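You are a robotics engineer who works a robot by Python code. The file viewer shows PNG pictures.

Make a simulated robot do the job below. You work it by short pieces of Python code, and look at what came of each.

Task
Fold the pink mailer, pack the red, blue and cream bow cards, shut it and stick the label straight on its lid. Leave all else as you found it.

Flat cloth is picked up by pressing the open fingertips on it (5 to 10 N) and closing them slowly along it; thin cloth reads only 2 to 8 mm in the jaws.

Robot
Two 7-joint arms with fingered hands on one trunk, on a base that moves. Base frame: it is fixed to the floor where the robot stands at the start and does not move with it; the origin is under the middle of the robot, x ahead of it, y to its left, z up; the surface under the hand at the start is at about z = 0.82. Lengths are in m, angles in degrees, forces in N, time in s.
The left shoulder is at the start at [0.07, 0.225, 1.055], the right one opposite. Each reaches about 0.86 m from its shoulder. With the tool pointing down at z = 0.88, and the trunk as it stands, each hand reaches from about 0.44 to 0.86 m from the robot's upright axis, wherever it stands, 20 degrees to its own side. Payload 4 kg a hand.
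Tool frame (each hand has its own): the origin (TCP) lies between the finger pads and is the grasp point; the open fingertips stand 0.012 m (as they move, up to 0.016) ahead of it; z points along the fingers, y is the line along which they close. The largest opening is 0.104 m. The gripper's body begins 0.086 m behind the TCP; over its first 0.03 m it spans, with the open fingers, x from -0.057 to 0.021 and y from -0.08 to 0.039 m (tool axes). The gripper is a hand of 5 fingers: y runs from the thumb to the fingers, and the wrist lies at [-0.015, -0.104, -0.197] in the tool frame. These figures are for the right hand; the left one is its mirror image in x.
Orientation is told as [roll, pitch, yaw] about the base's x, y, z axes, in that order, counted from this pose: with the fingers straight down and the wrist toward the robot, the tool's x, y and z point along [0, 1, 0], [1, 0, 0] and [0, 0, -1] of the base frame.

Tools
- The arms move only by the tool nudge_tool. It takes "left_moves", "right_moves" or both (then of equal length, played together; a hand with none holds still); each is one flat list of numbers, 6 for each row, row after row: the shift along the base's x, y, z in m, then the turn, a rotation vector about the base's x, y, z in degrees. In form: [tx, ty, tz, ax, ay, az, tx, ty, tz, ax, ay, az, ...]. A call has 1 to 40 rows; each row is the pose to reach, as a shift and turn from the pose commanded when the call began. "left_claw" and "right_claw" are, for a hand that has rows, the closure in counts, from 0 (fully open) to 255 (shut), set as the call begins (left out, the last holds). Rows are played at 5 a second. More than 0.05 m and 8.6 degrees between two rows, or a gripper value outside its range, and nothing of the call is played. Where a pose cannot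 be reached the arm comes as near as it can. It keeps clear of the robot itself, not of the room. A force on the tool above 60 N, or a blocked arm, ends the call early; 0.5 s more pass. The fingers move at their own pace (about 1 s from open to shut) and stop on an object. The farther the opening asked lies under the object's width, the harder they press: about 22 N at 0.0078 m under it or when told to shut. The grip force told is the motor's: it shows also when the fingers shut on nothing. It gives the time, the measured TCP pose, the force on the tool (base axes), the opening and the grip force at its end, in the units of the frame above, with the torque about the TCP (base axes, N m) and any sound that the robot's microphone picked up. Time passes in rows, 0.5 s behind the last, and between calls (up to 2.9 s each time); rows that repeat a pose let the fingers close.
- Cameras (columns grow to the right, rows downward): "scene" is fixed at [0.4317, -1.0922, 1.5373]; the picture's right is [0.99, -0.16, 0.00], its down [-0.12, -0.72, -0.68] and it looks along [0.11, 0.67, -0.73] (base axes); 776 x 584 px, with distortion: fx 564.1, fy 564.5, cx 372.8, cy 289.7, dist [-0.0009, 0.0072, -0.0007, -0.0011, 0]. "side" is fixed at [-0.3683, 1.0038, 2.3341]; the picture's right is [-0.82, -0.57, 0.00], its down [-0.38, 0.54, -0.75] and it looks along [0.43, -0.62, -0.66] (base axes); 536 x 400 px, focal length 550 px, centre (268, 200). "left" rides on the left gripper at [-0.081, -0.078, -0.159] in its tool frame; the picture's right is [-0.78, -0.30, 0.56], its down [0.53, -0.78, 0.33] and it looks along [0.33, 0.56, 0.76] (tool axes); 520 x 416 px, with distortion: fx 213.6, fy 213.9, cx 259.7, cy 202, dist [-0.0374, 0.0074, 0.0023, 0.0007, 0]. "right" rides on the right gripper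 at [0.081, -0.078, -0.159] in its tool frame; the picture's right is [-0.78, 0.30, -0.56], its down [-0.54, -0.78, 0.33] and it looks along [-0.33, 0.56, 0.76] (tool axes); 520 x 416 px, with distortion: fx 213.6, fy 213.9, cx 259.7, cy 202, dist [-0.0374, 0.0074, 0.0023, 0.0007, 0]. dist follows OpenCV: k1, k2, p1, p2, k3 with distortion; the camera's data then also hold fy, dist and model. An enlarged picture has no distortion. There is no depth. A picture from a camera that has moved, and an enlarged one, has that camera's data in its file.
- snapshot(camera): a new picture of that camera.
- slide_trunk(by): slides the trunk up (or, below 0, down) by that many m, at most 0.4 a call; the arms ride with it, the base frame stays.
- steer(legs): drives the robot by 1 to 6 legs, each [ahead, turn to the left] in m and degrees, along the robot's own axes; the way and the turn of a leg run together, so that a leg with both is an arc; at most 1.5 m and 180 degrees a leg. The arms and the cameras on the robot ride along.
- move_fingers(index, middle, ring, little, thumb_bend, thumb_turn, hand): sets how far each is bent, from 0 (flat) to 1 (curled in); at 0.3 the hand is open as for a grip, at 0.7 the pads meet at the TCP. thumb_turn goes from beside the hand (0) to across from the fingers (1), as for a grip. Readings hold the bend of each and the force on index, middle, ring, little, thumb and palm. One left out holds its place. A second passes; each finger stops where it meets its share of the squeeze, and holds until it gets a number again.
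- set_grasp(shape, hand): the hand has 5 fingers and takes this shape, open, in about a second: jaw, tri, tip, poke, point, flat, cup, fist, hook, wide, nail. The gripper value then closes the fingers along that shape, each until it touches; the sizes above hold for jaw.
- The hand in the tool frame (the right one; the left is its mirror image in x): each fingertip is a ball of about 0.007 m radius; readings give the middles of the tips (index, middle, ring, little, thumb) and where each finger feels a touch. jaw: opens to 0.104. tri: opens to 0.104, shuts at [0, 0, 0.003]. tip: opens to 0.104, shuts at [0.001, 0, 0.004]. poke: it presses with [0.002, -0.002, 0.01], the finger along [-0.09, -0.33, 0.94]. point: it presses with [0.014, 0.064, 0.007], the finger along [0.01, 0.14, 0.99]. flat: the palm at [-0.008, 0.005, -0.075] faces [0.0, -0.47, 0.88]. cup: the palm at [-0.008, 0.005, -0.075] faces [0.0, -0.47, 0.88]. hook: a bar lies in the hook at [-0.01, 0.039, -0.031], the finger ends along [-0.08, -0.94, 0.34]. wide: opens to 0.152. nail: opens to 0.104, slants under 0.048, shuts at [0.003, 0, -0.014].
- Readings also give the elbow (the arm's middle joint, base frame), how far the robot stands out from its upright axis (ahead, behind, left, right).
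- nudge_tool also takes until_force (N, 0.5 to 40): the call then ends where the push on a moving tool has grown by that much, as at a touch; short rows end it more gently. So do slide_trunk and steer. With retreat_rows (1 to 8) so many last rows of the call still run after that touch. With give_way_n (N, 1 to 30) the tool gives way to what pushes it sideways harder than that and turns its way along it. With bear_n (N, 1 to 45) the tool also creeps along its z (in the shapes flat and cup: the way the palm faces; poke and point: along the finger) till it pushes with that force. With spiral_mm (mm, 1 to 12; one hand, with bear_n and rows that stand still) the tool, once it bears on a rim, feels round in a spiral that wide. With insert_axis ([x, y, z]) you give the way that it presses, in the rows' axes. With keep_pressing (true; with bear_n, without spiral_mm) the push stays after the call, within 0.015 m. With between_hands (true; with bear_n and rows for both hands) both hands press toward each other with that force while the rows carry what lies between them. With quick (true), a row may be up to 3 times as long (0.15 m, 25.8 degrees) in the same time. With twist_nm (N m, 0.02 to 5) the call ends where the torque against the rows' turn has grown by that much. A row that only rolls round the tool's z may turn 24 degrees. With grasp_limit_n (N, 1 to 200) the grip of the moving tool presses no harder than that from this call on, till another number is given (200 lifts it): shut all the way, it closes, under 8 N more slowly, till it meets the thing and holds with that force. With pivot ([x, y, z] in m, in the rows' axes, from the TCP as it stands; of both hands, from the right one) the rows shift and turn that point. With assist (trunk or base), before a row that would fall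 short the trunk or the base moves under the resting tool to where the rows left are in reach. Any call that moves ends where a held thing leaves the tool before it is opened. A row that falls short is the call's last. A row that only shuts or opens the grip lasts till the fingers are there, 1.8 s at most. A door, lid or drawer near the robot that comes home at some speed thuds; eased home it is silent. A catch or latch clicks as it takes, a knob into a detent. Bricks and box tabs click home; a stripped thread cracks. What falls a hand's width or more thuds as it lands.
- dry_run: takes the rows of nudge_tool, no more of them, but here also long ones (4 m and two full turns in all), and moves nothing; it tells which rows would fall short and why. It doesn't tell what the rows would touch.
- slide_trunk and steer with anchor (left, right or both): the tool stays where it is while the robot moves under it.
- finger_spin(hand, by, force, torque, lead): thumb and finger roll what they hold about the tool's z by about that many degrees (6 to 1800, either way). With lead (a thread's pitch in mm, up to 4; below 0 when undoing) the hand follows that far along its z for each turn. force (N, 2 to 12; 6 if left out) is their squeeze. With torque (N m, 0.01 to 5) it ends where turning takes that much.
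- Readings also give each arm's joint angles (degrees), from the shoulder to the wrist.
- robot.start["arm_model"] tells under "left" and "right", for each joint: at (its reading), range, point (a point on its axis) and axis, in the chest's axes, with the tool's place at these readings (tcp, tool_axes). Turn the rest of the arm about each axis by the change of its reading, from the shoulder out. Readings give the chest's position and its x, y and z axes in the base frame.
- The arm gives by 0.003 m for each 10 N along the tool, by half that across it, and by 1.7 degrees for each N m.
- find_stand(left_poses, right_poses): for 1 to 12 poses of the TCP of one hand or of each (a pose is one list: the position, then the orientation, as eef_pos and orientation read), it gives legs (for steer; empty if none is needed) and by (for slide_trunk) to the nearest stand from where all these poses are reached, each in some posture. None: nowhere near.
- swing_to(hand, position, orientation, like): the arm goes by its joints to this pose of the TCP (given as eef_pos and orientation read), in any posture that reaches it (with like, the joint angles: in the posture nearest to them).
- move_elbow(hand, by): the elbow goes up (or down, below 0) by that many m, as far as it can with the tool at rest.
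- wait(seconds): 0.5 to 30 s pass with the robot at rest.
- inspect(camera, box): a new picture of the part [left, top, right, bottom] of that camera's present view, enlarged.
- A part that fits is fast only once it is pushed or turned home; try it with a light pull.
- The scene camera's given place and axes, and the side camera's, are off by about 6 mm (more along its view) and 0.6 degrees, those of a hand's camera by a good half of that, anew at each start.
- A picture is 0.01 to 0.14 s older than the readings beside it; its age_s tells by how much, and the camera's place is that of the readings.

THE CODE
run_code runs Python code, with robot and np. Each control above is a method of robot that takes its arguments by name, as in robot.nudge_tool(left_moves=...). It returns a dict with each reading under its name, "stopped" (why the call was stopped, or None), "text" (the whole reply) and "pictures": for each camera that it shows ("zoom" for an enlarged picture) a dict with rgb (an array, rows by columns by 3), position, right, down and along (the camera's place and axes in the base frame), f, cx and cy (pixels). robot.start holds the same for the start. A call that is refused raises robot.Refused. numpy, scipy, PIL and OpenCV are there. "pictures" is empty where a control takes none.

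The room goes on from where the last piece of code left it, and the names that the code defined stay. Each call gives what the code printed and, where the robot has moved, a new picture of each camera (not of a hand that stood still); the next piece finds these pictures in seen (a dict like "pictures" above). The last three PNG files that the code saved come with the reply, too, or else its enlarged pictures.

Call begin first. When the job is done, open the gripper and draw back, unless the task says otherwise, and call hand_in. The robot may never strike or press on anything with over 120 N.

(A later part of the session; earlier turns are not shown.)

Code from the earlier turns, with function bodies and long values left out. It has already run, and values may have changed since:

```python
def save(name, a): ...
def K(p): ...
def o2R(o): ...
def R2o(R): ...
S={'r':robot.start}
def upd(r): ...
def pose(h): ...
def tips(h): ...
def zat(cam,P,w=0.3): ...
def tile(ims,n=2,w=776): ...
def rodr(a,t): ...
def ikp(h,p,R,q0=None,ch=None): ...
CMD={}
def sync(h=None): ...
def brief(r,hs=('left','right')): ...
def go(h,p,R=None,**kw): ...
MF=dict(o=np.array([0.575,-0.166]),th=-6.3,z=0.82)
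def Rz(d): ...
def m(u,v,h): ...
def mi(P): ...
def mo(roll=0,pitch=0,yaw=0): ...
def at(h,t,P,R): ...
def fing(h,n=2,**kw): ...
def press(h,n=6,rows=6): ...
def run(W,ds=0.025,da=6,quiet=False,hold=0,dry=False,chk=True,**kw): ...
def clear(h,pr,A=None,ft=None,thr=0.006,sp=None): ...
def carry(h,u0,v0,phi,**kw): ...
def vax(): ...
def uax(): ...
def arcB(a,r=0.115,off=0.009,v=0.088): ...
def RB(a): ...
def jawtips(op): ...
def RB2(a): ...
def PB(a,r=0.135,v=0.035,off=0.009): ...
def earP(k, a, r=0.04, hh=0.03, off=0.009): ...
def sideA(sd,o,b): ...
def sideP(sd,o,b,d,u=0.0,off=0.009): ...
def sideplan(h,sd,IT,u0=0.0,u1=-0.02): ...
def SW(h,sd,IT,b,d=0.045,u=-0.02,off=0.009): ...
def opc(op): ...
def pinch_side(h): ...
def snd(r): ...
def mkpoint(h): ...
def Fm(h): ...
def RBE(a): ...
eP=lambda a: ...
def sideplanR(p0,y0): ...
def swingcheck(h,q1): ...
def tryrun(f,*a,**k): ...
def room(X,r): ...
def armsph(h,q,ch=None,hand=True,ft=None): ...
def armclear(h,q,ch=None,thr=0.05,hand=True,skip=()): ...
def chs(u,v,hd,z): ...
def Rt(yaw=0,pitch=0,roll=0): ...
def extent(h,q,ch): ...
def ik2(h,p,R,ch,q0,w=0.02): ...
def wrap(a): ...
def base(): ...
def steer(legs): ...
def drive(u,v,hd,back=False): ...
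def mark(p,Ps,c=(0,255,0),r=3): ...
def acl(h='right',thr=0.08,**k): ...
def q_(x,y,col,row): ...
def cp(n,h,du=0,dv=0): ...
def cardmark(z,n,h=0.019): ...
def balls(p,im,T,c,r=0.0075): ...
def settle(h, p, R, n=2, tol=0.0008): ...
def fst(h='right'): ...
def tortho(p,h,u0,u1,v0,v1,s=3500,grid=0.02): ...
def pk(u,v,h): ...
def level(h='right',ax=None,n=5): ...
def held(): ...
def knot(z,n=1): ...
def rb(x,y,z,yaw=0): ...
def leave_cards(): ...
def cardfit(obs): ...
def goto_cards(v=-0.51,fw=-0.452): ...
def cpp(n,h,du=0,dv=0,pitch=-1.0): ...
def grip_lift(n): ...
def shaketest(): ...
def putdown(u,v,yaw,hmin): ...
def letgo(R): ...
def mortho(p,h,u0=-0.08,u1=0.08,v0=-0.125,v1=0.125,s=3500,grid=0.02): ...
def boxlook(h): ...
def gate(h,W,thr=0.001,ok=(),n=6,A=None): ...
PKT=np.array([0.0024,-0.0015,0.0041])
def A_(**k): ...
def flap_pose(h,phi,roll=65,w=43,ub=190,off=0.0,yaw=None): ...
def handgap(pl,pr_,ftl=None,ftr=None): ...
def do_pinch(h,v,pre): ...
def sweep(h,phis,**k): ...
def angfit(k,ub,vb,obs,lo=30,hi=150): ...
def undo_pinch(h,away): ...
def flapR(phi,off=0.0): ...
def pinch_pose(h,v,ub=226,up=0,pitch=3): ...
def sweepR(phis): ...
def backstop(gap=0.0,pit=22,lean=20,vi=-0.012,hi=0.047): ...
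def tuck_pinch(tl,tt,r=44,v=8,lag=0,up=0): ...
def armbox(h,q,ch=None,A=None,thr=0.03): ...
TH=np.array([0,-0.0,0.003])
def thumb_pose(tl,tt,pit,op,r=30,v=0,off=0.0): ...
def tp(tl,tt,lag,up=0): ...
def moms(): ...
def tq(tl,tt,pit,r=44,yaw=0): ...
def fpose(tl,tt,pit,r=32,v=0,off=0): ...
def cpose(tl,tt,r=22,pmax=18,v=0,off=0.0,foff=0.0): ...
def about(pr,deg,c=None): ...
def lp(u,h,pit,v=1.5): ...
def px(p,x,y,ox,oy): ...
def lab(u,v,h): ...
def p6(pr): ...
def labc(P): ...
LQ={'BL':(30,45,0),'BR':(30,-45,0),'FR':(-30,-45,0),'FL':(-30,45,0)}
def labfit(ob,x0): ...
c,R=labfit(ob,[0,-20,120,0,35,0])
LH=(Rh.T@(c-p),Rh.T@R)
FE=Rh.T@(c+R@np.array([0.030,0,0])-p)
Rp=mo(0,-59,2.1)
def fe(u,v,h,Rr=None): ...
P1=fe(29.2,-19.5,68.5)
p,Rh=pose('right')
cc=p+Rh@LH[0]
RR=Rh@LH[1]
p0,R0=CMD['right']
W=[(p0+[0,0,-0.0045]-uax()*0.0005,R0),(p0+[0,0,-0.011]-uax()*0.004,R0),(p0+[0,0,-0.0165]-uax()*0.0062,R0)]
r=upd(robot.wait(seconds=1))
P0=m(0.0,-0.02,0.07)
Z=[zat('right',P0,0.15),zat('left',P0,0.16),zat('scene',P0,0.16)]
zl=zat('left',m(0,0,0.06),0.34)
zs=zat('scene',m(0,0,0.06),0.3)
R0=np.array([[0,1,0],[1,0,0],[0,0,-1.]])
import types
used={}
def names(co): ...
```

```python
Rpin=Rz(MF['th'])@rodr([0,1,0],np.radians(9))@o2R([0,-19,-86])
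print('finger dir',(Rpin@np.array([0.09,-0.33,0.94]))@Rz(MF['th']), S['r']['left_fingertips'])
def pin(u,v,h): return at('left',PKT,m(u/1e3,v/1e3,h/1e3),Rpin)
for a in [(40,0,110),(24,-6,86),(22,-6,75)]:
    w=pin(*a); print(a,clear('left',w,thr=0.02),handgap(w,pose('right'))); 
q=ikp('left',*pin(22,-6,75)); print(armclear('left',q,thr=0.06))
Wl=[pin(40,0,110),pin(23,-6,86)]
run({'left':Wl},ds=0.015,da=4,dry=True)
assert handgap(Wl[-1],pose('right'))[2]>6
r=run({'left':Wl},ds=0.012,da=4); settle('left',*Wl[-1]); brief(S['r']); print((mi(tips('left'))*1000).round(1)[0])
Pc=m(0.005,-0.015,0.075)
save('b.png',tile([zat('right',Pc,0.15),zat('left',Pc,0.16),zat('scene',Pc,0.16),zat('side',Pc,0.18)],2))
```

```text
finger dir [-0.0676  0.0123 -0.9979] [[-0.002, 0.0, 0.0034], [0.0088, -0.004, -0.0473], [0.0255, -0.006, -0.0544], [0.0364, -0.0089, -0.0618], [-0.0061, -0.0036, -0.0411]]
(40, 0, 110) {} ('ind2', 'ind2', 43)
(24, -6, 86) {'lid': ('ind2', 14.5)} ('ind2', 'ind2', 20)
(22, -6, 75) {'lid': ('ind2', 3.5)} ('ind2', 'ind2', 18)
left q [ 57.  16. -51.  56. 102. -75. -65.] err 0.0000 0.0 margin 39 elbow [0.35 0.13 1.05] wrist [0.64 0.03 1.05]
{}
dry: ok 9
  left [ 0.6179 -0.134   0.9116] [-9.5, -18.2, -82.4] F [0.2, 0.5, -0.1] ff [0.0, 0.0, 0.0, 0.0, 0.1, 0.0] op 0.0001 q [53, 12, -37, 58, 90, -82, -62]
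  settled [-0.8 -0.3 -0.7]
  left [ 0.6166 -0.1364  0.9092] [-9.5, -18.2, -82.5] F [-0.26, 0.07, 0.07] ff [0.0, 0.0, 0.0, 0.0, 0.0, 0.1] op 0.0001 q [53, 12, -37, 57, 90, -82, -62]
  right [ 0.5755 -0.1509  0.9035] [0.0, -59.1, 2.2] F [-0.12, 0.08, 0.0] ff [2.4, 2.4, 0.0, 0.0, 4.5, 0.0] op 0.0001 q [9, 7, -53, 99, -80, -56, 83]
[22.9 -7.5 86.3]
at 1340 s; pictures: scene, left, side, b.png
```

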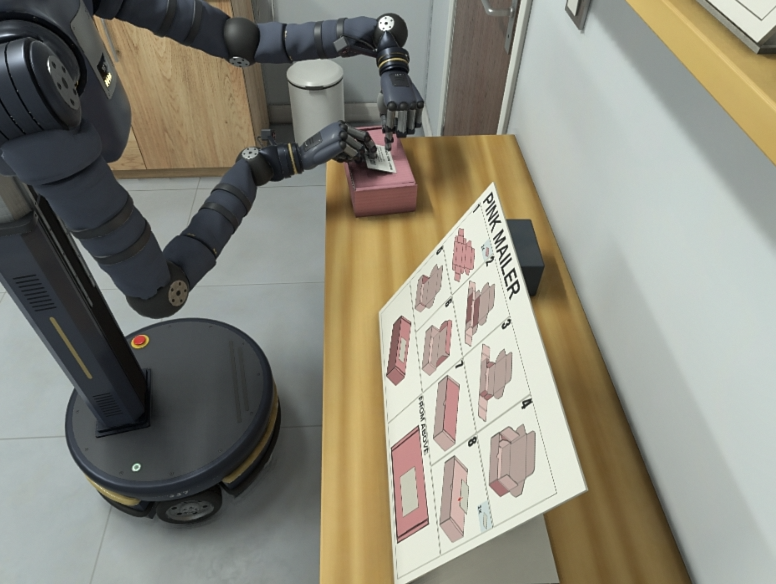

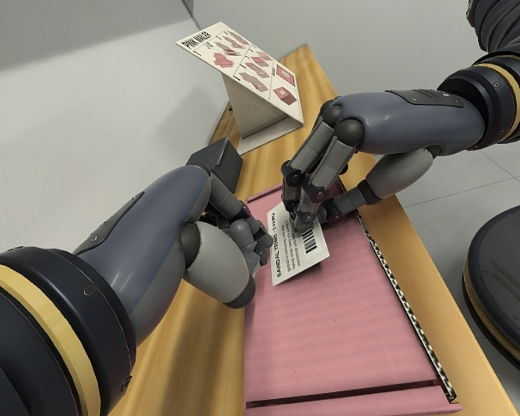

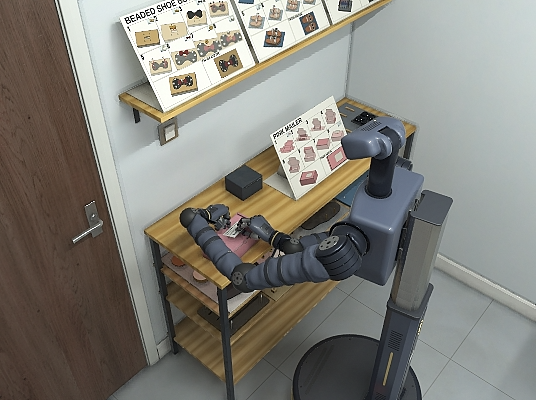

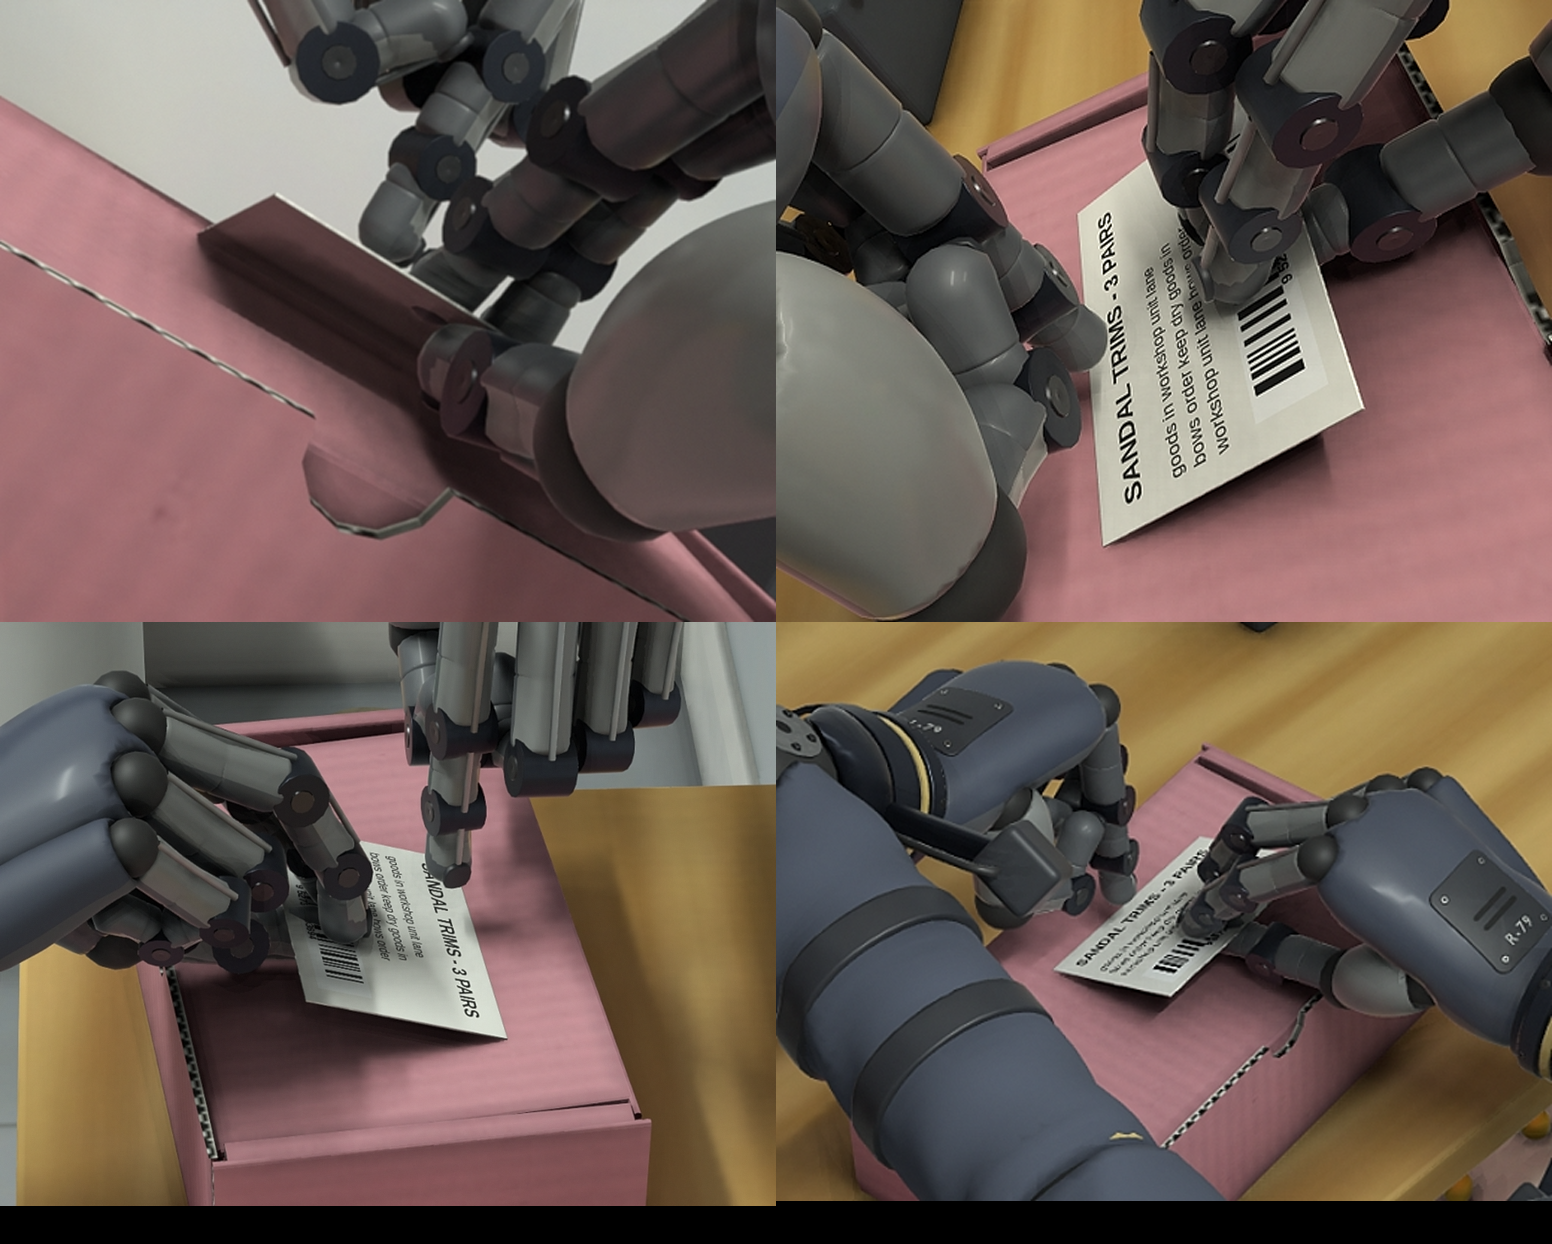

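```python
w=pin(21.5,-16,77.5); print(handgap(w,pose('right')))
r=go('left',*w,ds=0.003,until_force=1.5)
r=press('left',1.5,rows=10); print((mi(tips('left'))*1000).round(1)[0],r.get('left_touch'))
print(r['right_bend'],r['right_finger forces'])
r=fing('right',n=1,index=0.62,middle=0.62); brief(r); print(r['right_bend']); print((mi(tips('right'))*1000).round(1)[[0,1,4]],(mi(tips('left'))*1000).round(1)[0])
save('b.png',tile([zat('right',Pc,0.15),zat('left',Pc,0.16),zat('scene',Pc,0.16),zat('side',Pc,0.18)],2))
```

```text
('ind2', 'ind2', 17)
  left [ 0.6163 -0.1475  0.9006] [-9.6, -18.2, -83.0] F [-0.7, -0.3, -0.5] ff [0.0, 0.0, 0.1, 0.1, 0.0, 0.0] op 0.0001 q [53, 11, -38, 56, 89, -82, -64]
  left [ 0.6166 -0.1474  0.8966] [-9.5, -18.2, -82.9] F [0.25, -0.09, 0.28] ff [2.2, 0.1, 0.1, 0.0, 0.0, 0.0] op 0.0001 q [53, 11, -38, 56, 89, -81, -64]
[ 22.8 -18.5  73.7] [[-0.0047, 0.0026, 0.0094], None, None, None, None]
[0.71, 0.71, 1.0, 1.0, 0.69, 1.0] [2.4, 2.1, 0.0, 0.0, 4.6, 0.0]
  left [ 0.6167 -0.1471  0.897 ] [-9.5, -18.2, -82.9] F [0.3, 0.13, 2.07] ff [1.2, 0.0, 0.0, 0.0, 0.0, 0.1] op 0.0001 q [53, 11, -38, 56, 89, -81, -64]
  right [ 0.5755 -0.1511  0.9034] [0.0, -59.1, 2.2] F [-0.48, 0.0, -0.33] ff [0.1, 0.1, 0.1, 0.0, 0.3, 0.0] op 0.0058 q [9, 7, -53, 99, -80, -56, 83]
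[0.69, 0.68, 1.0, 1.0, 0.68, 1.0]
[[ -9.3 -10.5  89.8]
 [ -7.5 -28.7  90.5]
 [-18.1 -20.6  74.1]] [ 24.  -20.4  75.5]
at 1345 s; pictures: scene, right, left, side, b.png
```

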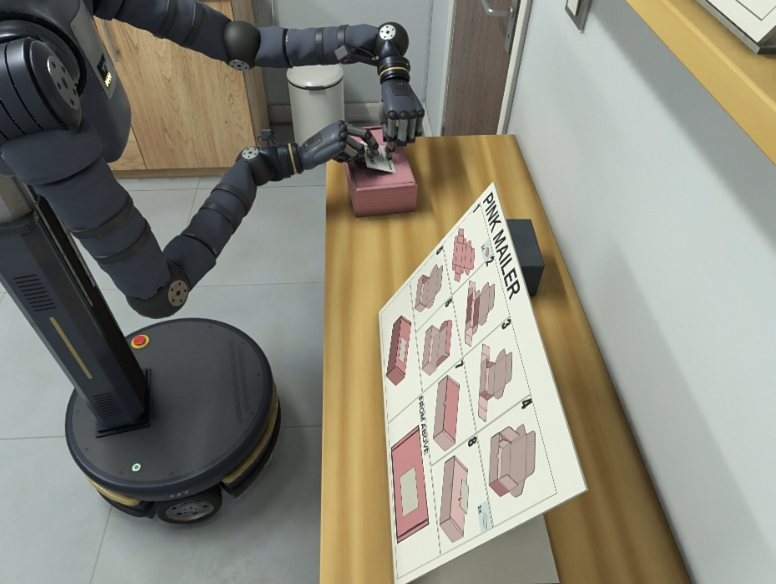

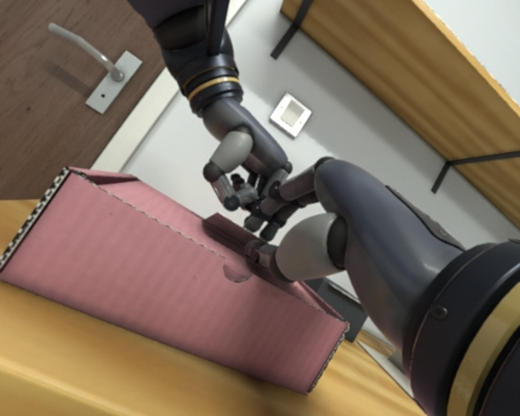

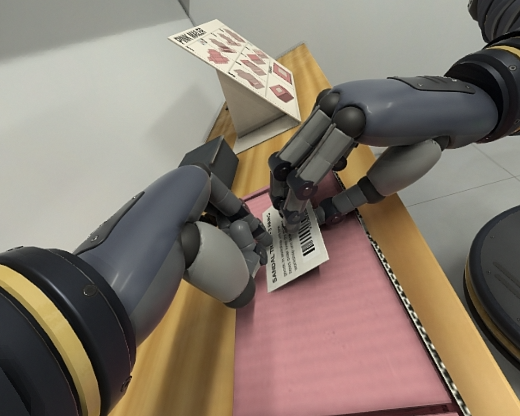

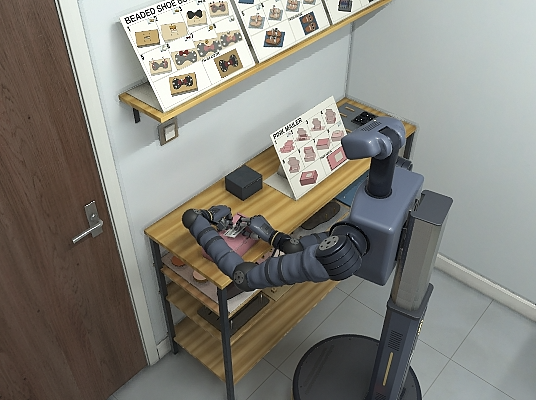

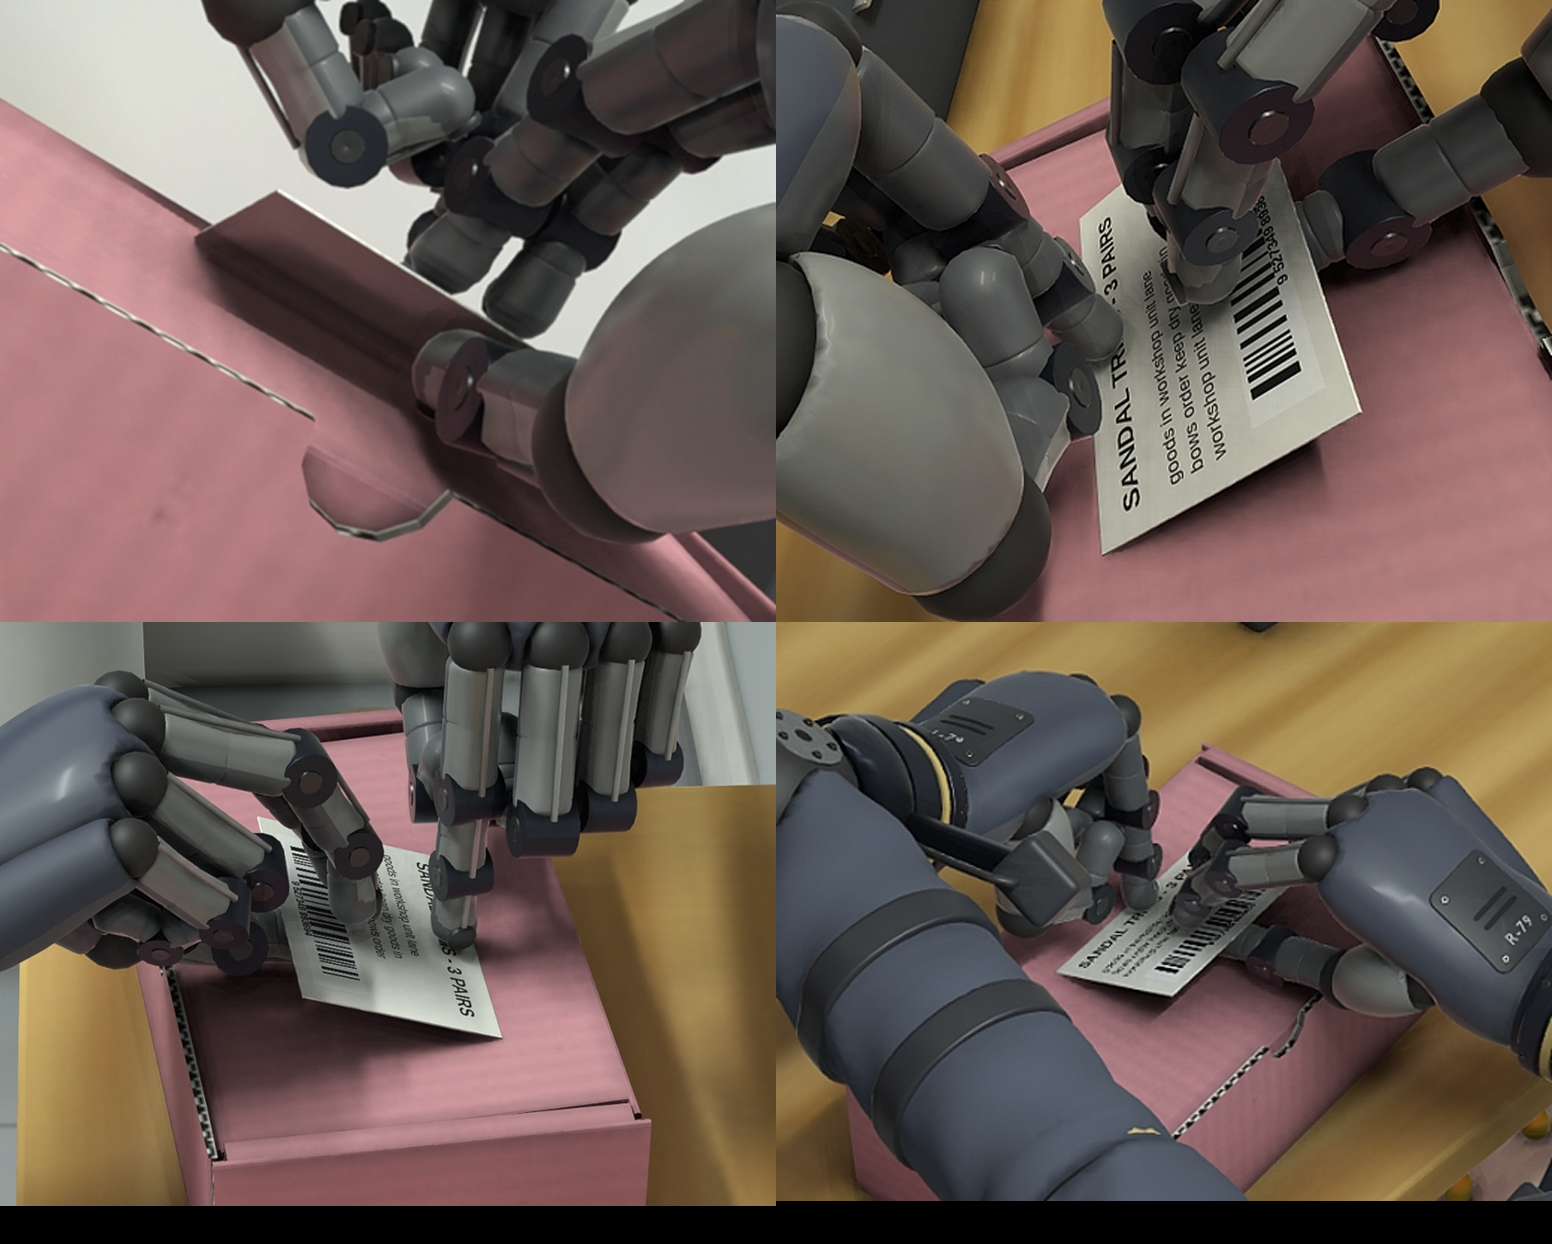

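```python
r=fing('right',n=1,index=0.57,middle=0.57); print((mi(tips('right'))*1000).round(1)[[0,1,4]], r['left_finger forces'])
sync('right'); pa,Ra=CMD['right']
r=tryrun(run,{'right':[(pa-uax()*0.012+[0,0,0.001],Ra)]},ds=0.0008,until_force=3); print(r['left_finger forces'],(mi(tips('right'))*1000).round(1)[[4]],(mi(tips('left'))*1000).round(1)[0])
Za=zat('left',Pc,0.16)
r=tryrun(run,{'right':[(pa-uax()*0.026+[0,0,0.0015],Ra)]},ds=0.0006,until_force=3); print(r['left_finger forces'],(mi(tips('right'))*1000).round(1)[[4]],(mi(tips('left'))*1000).round(1)[0])
r=upd(robot.wait(seconds=1)); brief(r)
save('b.png',tile([Za,zat('left',Pc,0.16),zat('scene',Pc,0.16),zat('right',Pc,0.15)],2))
```

```text
[[ -2.5 -12.5  98.2]
 [ -3.7 -30.8  97.3]
 [-18.1 -20.5  74. ]] [1.0, 0.0, 0.0, 0.0, 0.0, 0.0]
  right [ 0.5619 -0.1518  0.9038] [0.0, -59.1, 2.2] F [0.3, -0.1, -0.7] ff [0.0, 0.1, 0.0, 0.0, 0.1, 0.1] op 0.0195 q [8, 7, -53, 101, -80, -57, 82]
[1.5, 0.1, 0.0, 0.0, 0.1, 0.0] [[-31.7 -21.2  74.5]] [ 21.9 -18.6  72.5]
  right [ 0.5488 -0.1524  0.9047] [0.0, -59.1, 2.2] F [0.0, 0.1, -0.3] ff [0.0, 0.2, 0.0, 0.0, 0.1, 0.0] op 0.0195 q [6, 8, -54, 103, -81, -58, 82]
[0.9, 0.0, 0.0, 0.1, 0.0, 0.0] [[-44.8 -21.8  75.4]] [ 21.5 -17.3  70.7]
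  left [ 0.6166 -0.1479  0.8926] [-9.5, -18.3, -82.9] F [0.04, -0.09, 1.22] ff [1.1, 0.0, 0.0, 0.0, 0.0, 0.1] op 0.0001 q [53, 10, -37, 55, 89, -81, -65]
  right [ 0.5488 -0.1522  0.9048] [0.0, -59.1, 2.2] F [0.0, -0.1, -0.26] ff [0.0, 0.0, 0.1, 0.1, 0.0, 0.0] op 0.0195 q [6, 8, -54, 103, -81, -58, 82]
at 1356 s; pictures: scene, right, left, side, b.png
```

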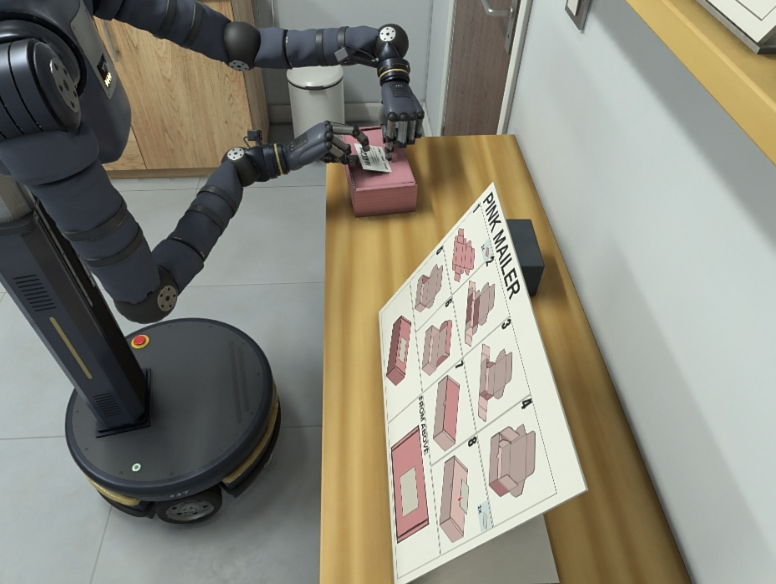

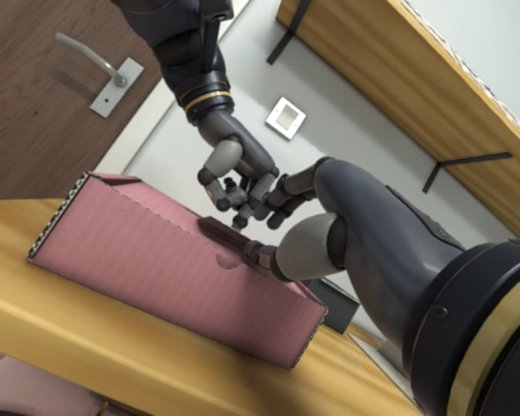

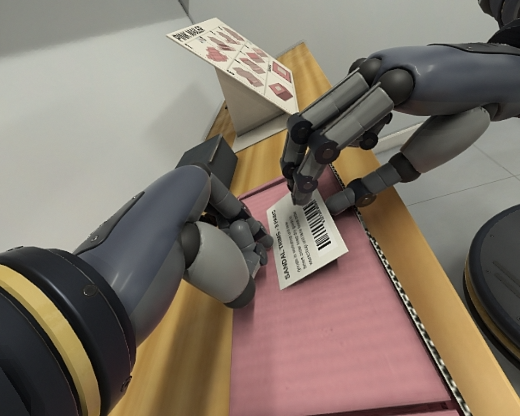

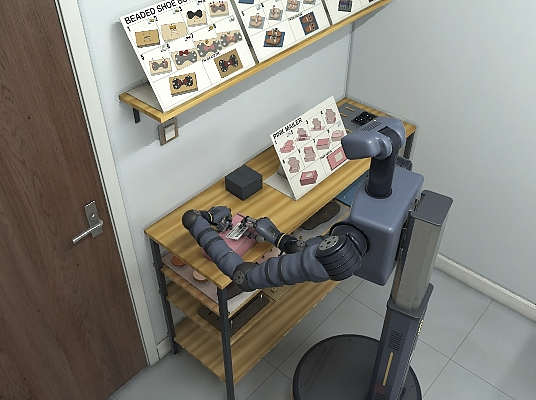

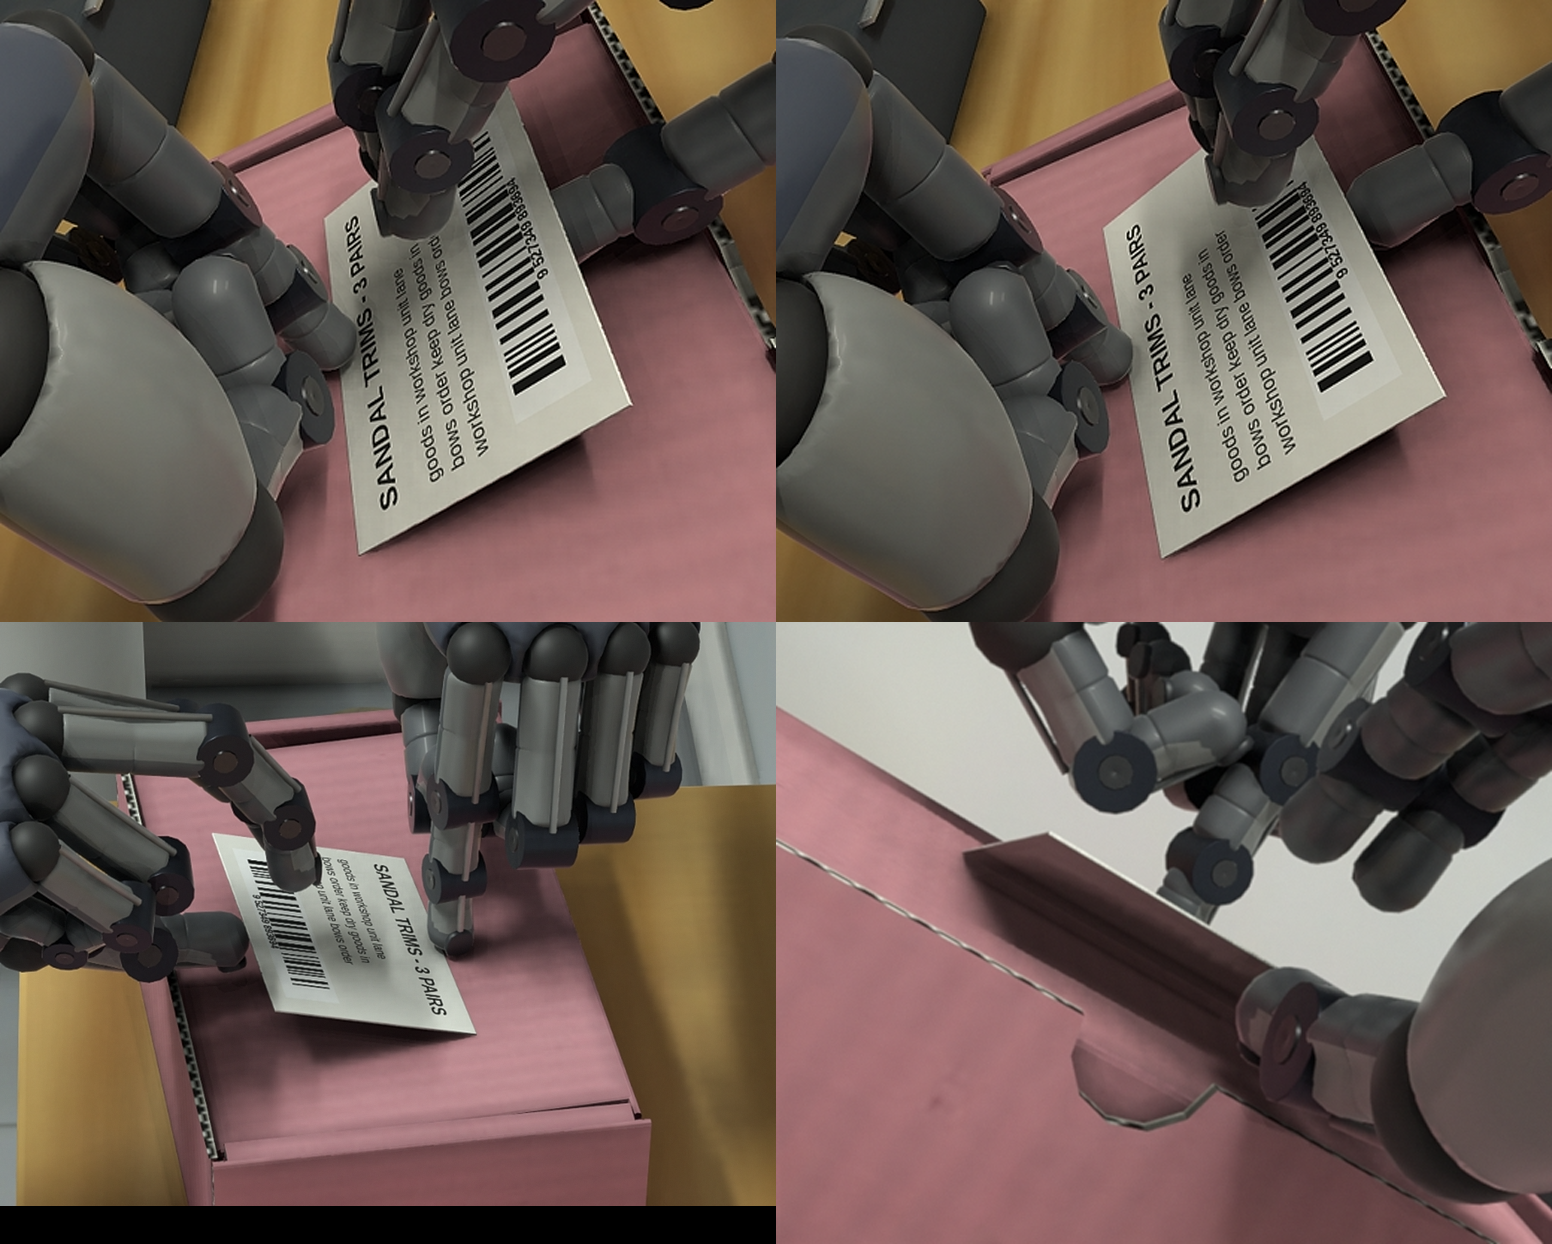

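```python
Z=[zat('left',Pc,0.16),zat('scene',Pc,0.16),zat('right',Pc,0.15)]
ob=[('BL',px(Z[1],404,857,0,622)),('BR',px(Z[1],475,1034,0,622)),('FR',px(Z[1],274,1011,0,622)),('FL',px(Z[1],213,833,0,622)),
('BL',px(Z[0],1162,558,776,0)),('BR',px(Z[0],1103,228,776,0)),('FL',px(Z[0],1446,397,776,0)),('BL',px(Z[2],965,853,776,622)),('FL',px(Z[2],1049,832,776,622))]
cL,RL=labfit(ob,[-8,-20,70,0,14,0])
print(S['r'].get('left_touch'),S['r'].get('right_touch'))
zl=zat('left',m(0,0,0.06),0.3); zs=zat('scene',m(0,0,0.06),0.3)
save('a.png',np.vstack([mortho(z,0.0640,s=4000) for z in (zl,zs)]))
```

```text
centre [-10.  -17.9  73.3] yaw,pitch,roll [ 3.4 16.   0.6] res [0.4 0.9 0.6 0.5 2.2 1.5 2.8 3.5 2.8]
{'BL': [16.3, 28.7, 65.5], 'BR': [21.2, -61.2, 64.5], 'FR': [-36.3, -64.6, 81.1], 'FL': [-41.3, 25.3, 82.0]}
[[0.0003, -0.0002, 0.0086], None, None, None, None] None
at 1356 s; pictures: a.png
```

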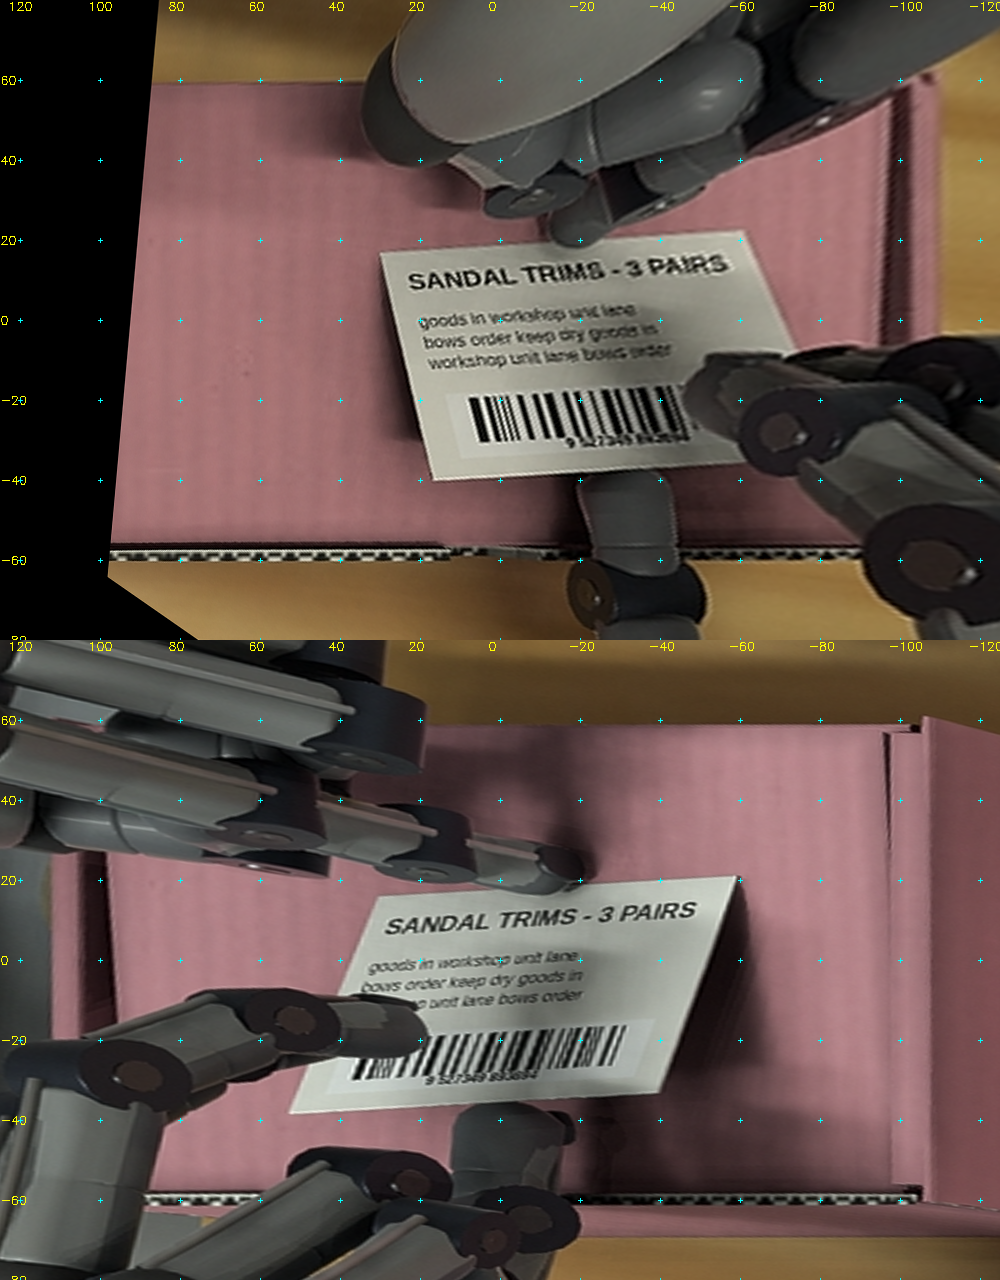

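```python
sync('right'); pa,Ra=CMD['right']
r=tryrun(run,{'right':[(pa+uax()*0.003+[0,0,-0.0005],Ra),(pa+uax()*0.0035+vax()*0.0035+[0,0,-0.0005],Ra)]},ds=0.0008,hold=1); print(r['left_finger forces'],(mi(tips('right'))*1000).round(1)[[4]],(mi(tips('left'))*1000).round(1)[0],(mi(pose('right')[0])*1000).round(1),(mi(pa)*1000).round(1))
def lablook():
    global zl,zs
    zl=zat('left',m(0,-0.01,0.06),0.24); zs=zat('scene',m(0,-0.01,0.06),0.24)
    save('a.png',np.vstack([mortho(z,0.0640,u0=-0.07,u1=0.07,v0=-0.115,v1=0.075,s=5000) for z in (zl,zs)]))
lablook()
save('b.png',tile([zat('scene',m(-0.03,-0.02,0.075),0.1),zat('side',m(-0.03,-0.02,0.075),0.12)],2))
```

```text
right [ 0.5528 -0.1484  0.9039] [0.0, -59.1, 2.2] F [-0.8, 0.3, 0.4] ff [0.0, 0.0, 0.0, 0.0, 0.0, 0.0] op 0.0195 q [7, 7, -54, 101, -81, -58, 82]
[0.8, 0.0, 0.1, 0.0, 0.1, 0.1] [[-40.8 -17.8  74.6]] [ 22.9 -17.5  69.9] [-38.6 -18.   83.9] [-42.6 -21.8  84.8]
at 1359 s; pictures: scene, right, side, a.png, b.png
```

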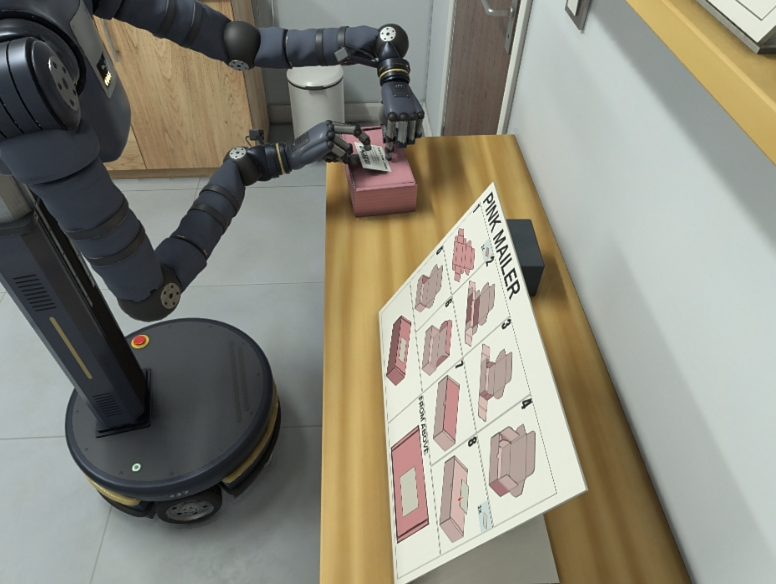

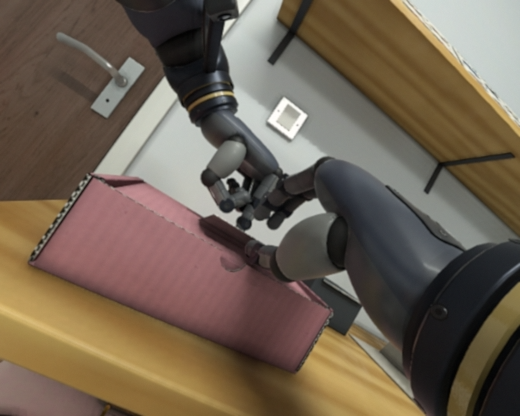

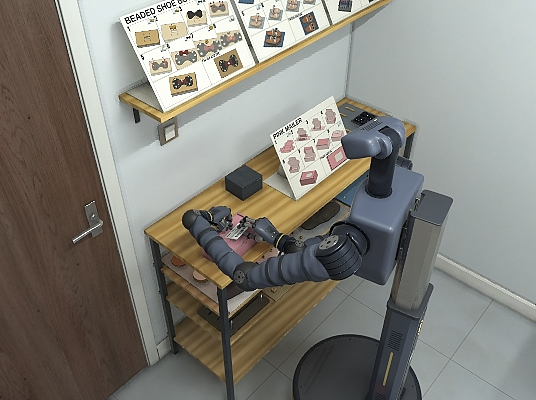

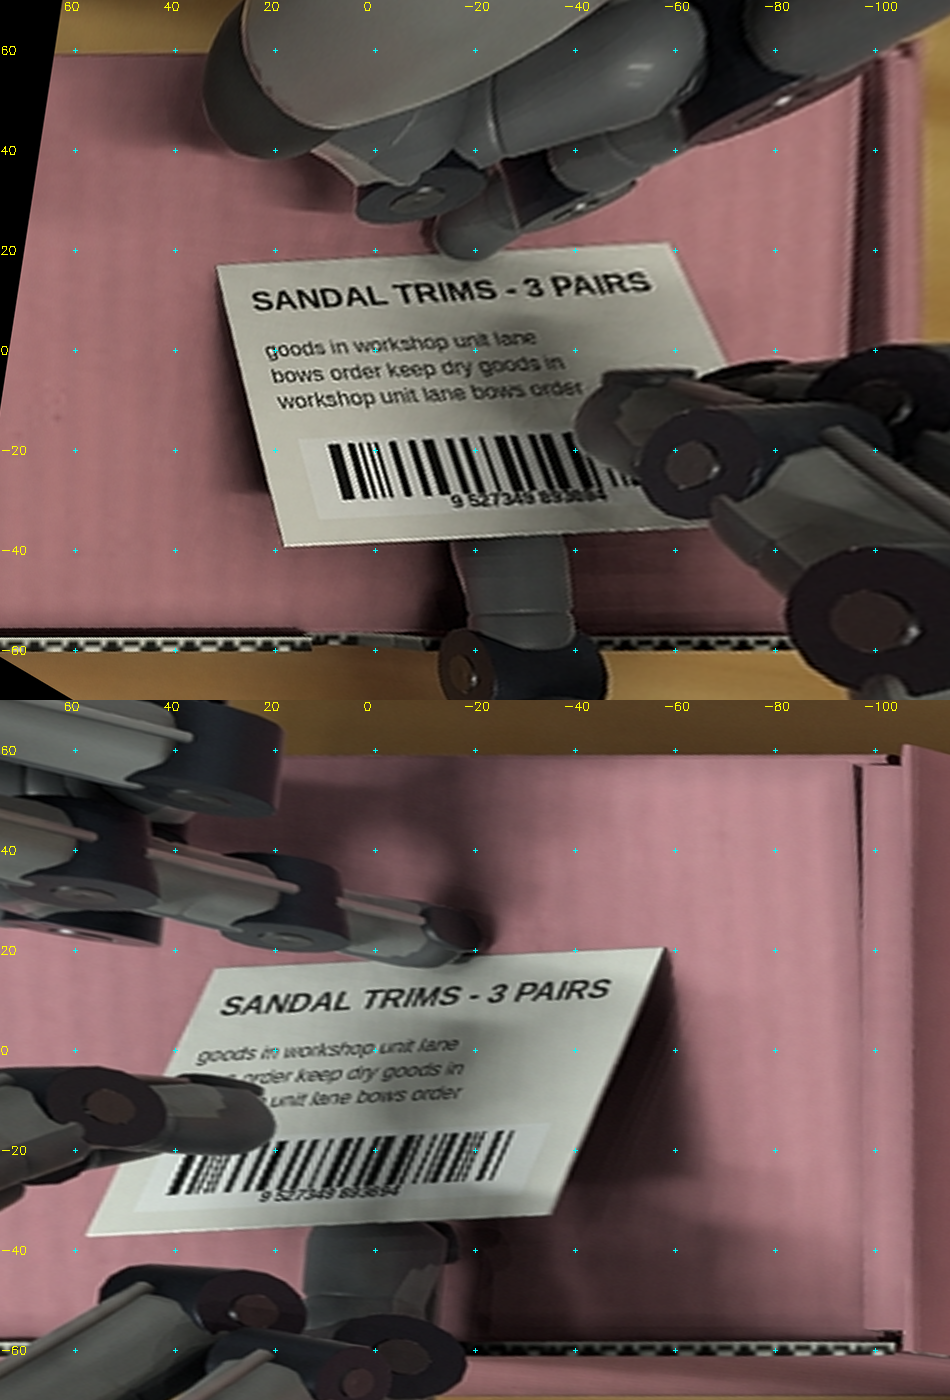

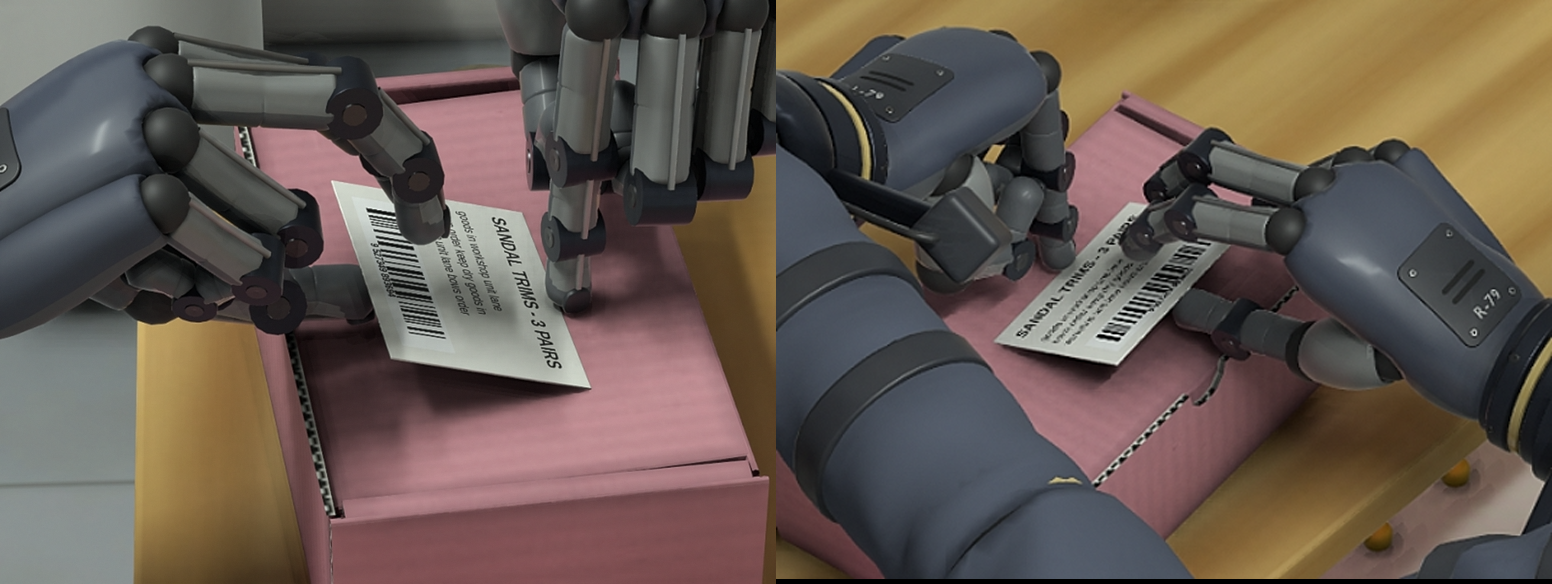

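```python
sync()
pl,Rl_=CMD['left']
r=run({'left':[(pl+uax()*0.001+[0,0,0.003],Rl_),(pl+uax()*0.016+[0,0,0.006],Rl_)]},ds=0.002,quiet=True)
def thumb_to(du,dv,dh=0,dyaw=0,dpit=0,**kw):
    pa,Ra=CMD['right']; t=pa+Ra@TH
    Q=rodr([0,0,1],np.radians(dyaw))@rodr(vax(),np.radians(dpit))
    return (t+(uax()*du+vax()*dv+np.array([0,0,dh]))/1e3-Q@Ra@TH,Q@Ra)
TH=np.array(S['r']['right_fingertips'][4]); print(TH)
r=tryrun(run,{'right':[thumb_to(10,-2,0,-2.7)]},ds=0.0012,hold=1); print((mi(tips('right'))*1000).round(1)[[4]],(mi(tips('left'))*1000).round(1)[0])
lablook()
save('b.png',tile([zat('scene',m(-0.03,-0.02,0.075),0.1),zat('side',m(-0.03,-0.02,0.075),0.12)],2))
```

```text
[ 0.0003 -0.0091  0.0029]
  right [ 0.5625 -0.1478  0.9035] [0.0, -58.9, -0.2] F [0.4, 0.4, 1.0] ff [0.1, 0.1, 0.0, 0.0, 0.1, 0.0] op 0.0195 q [8, 5, -54, 99, -82, -60, 82]
[[-31.1 -17.2  74.2]] [ 37.1 -18.8  76.5]
at 1363 s; pictures: scene, right, left, side, a.png, b.png
```

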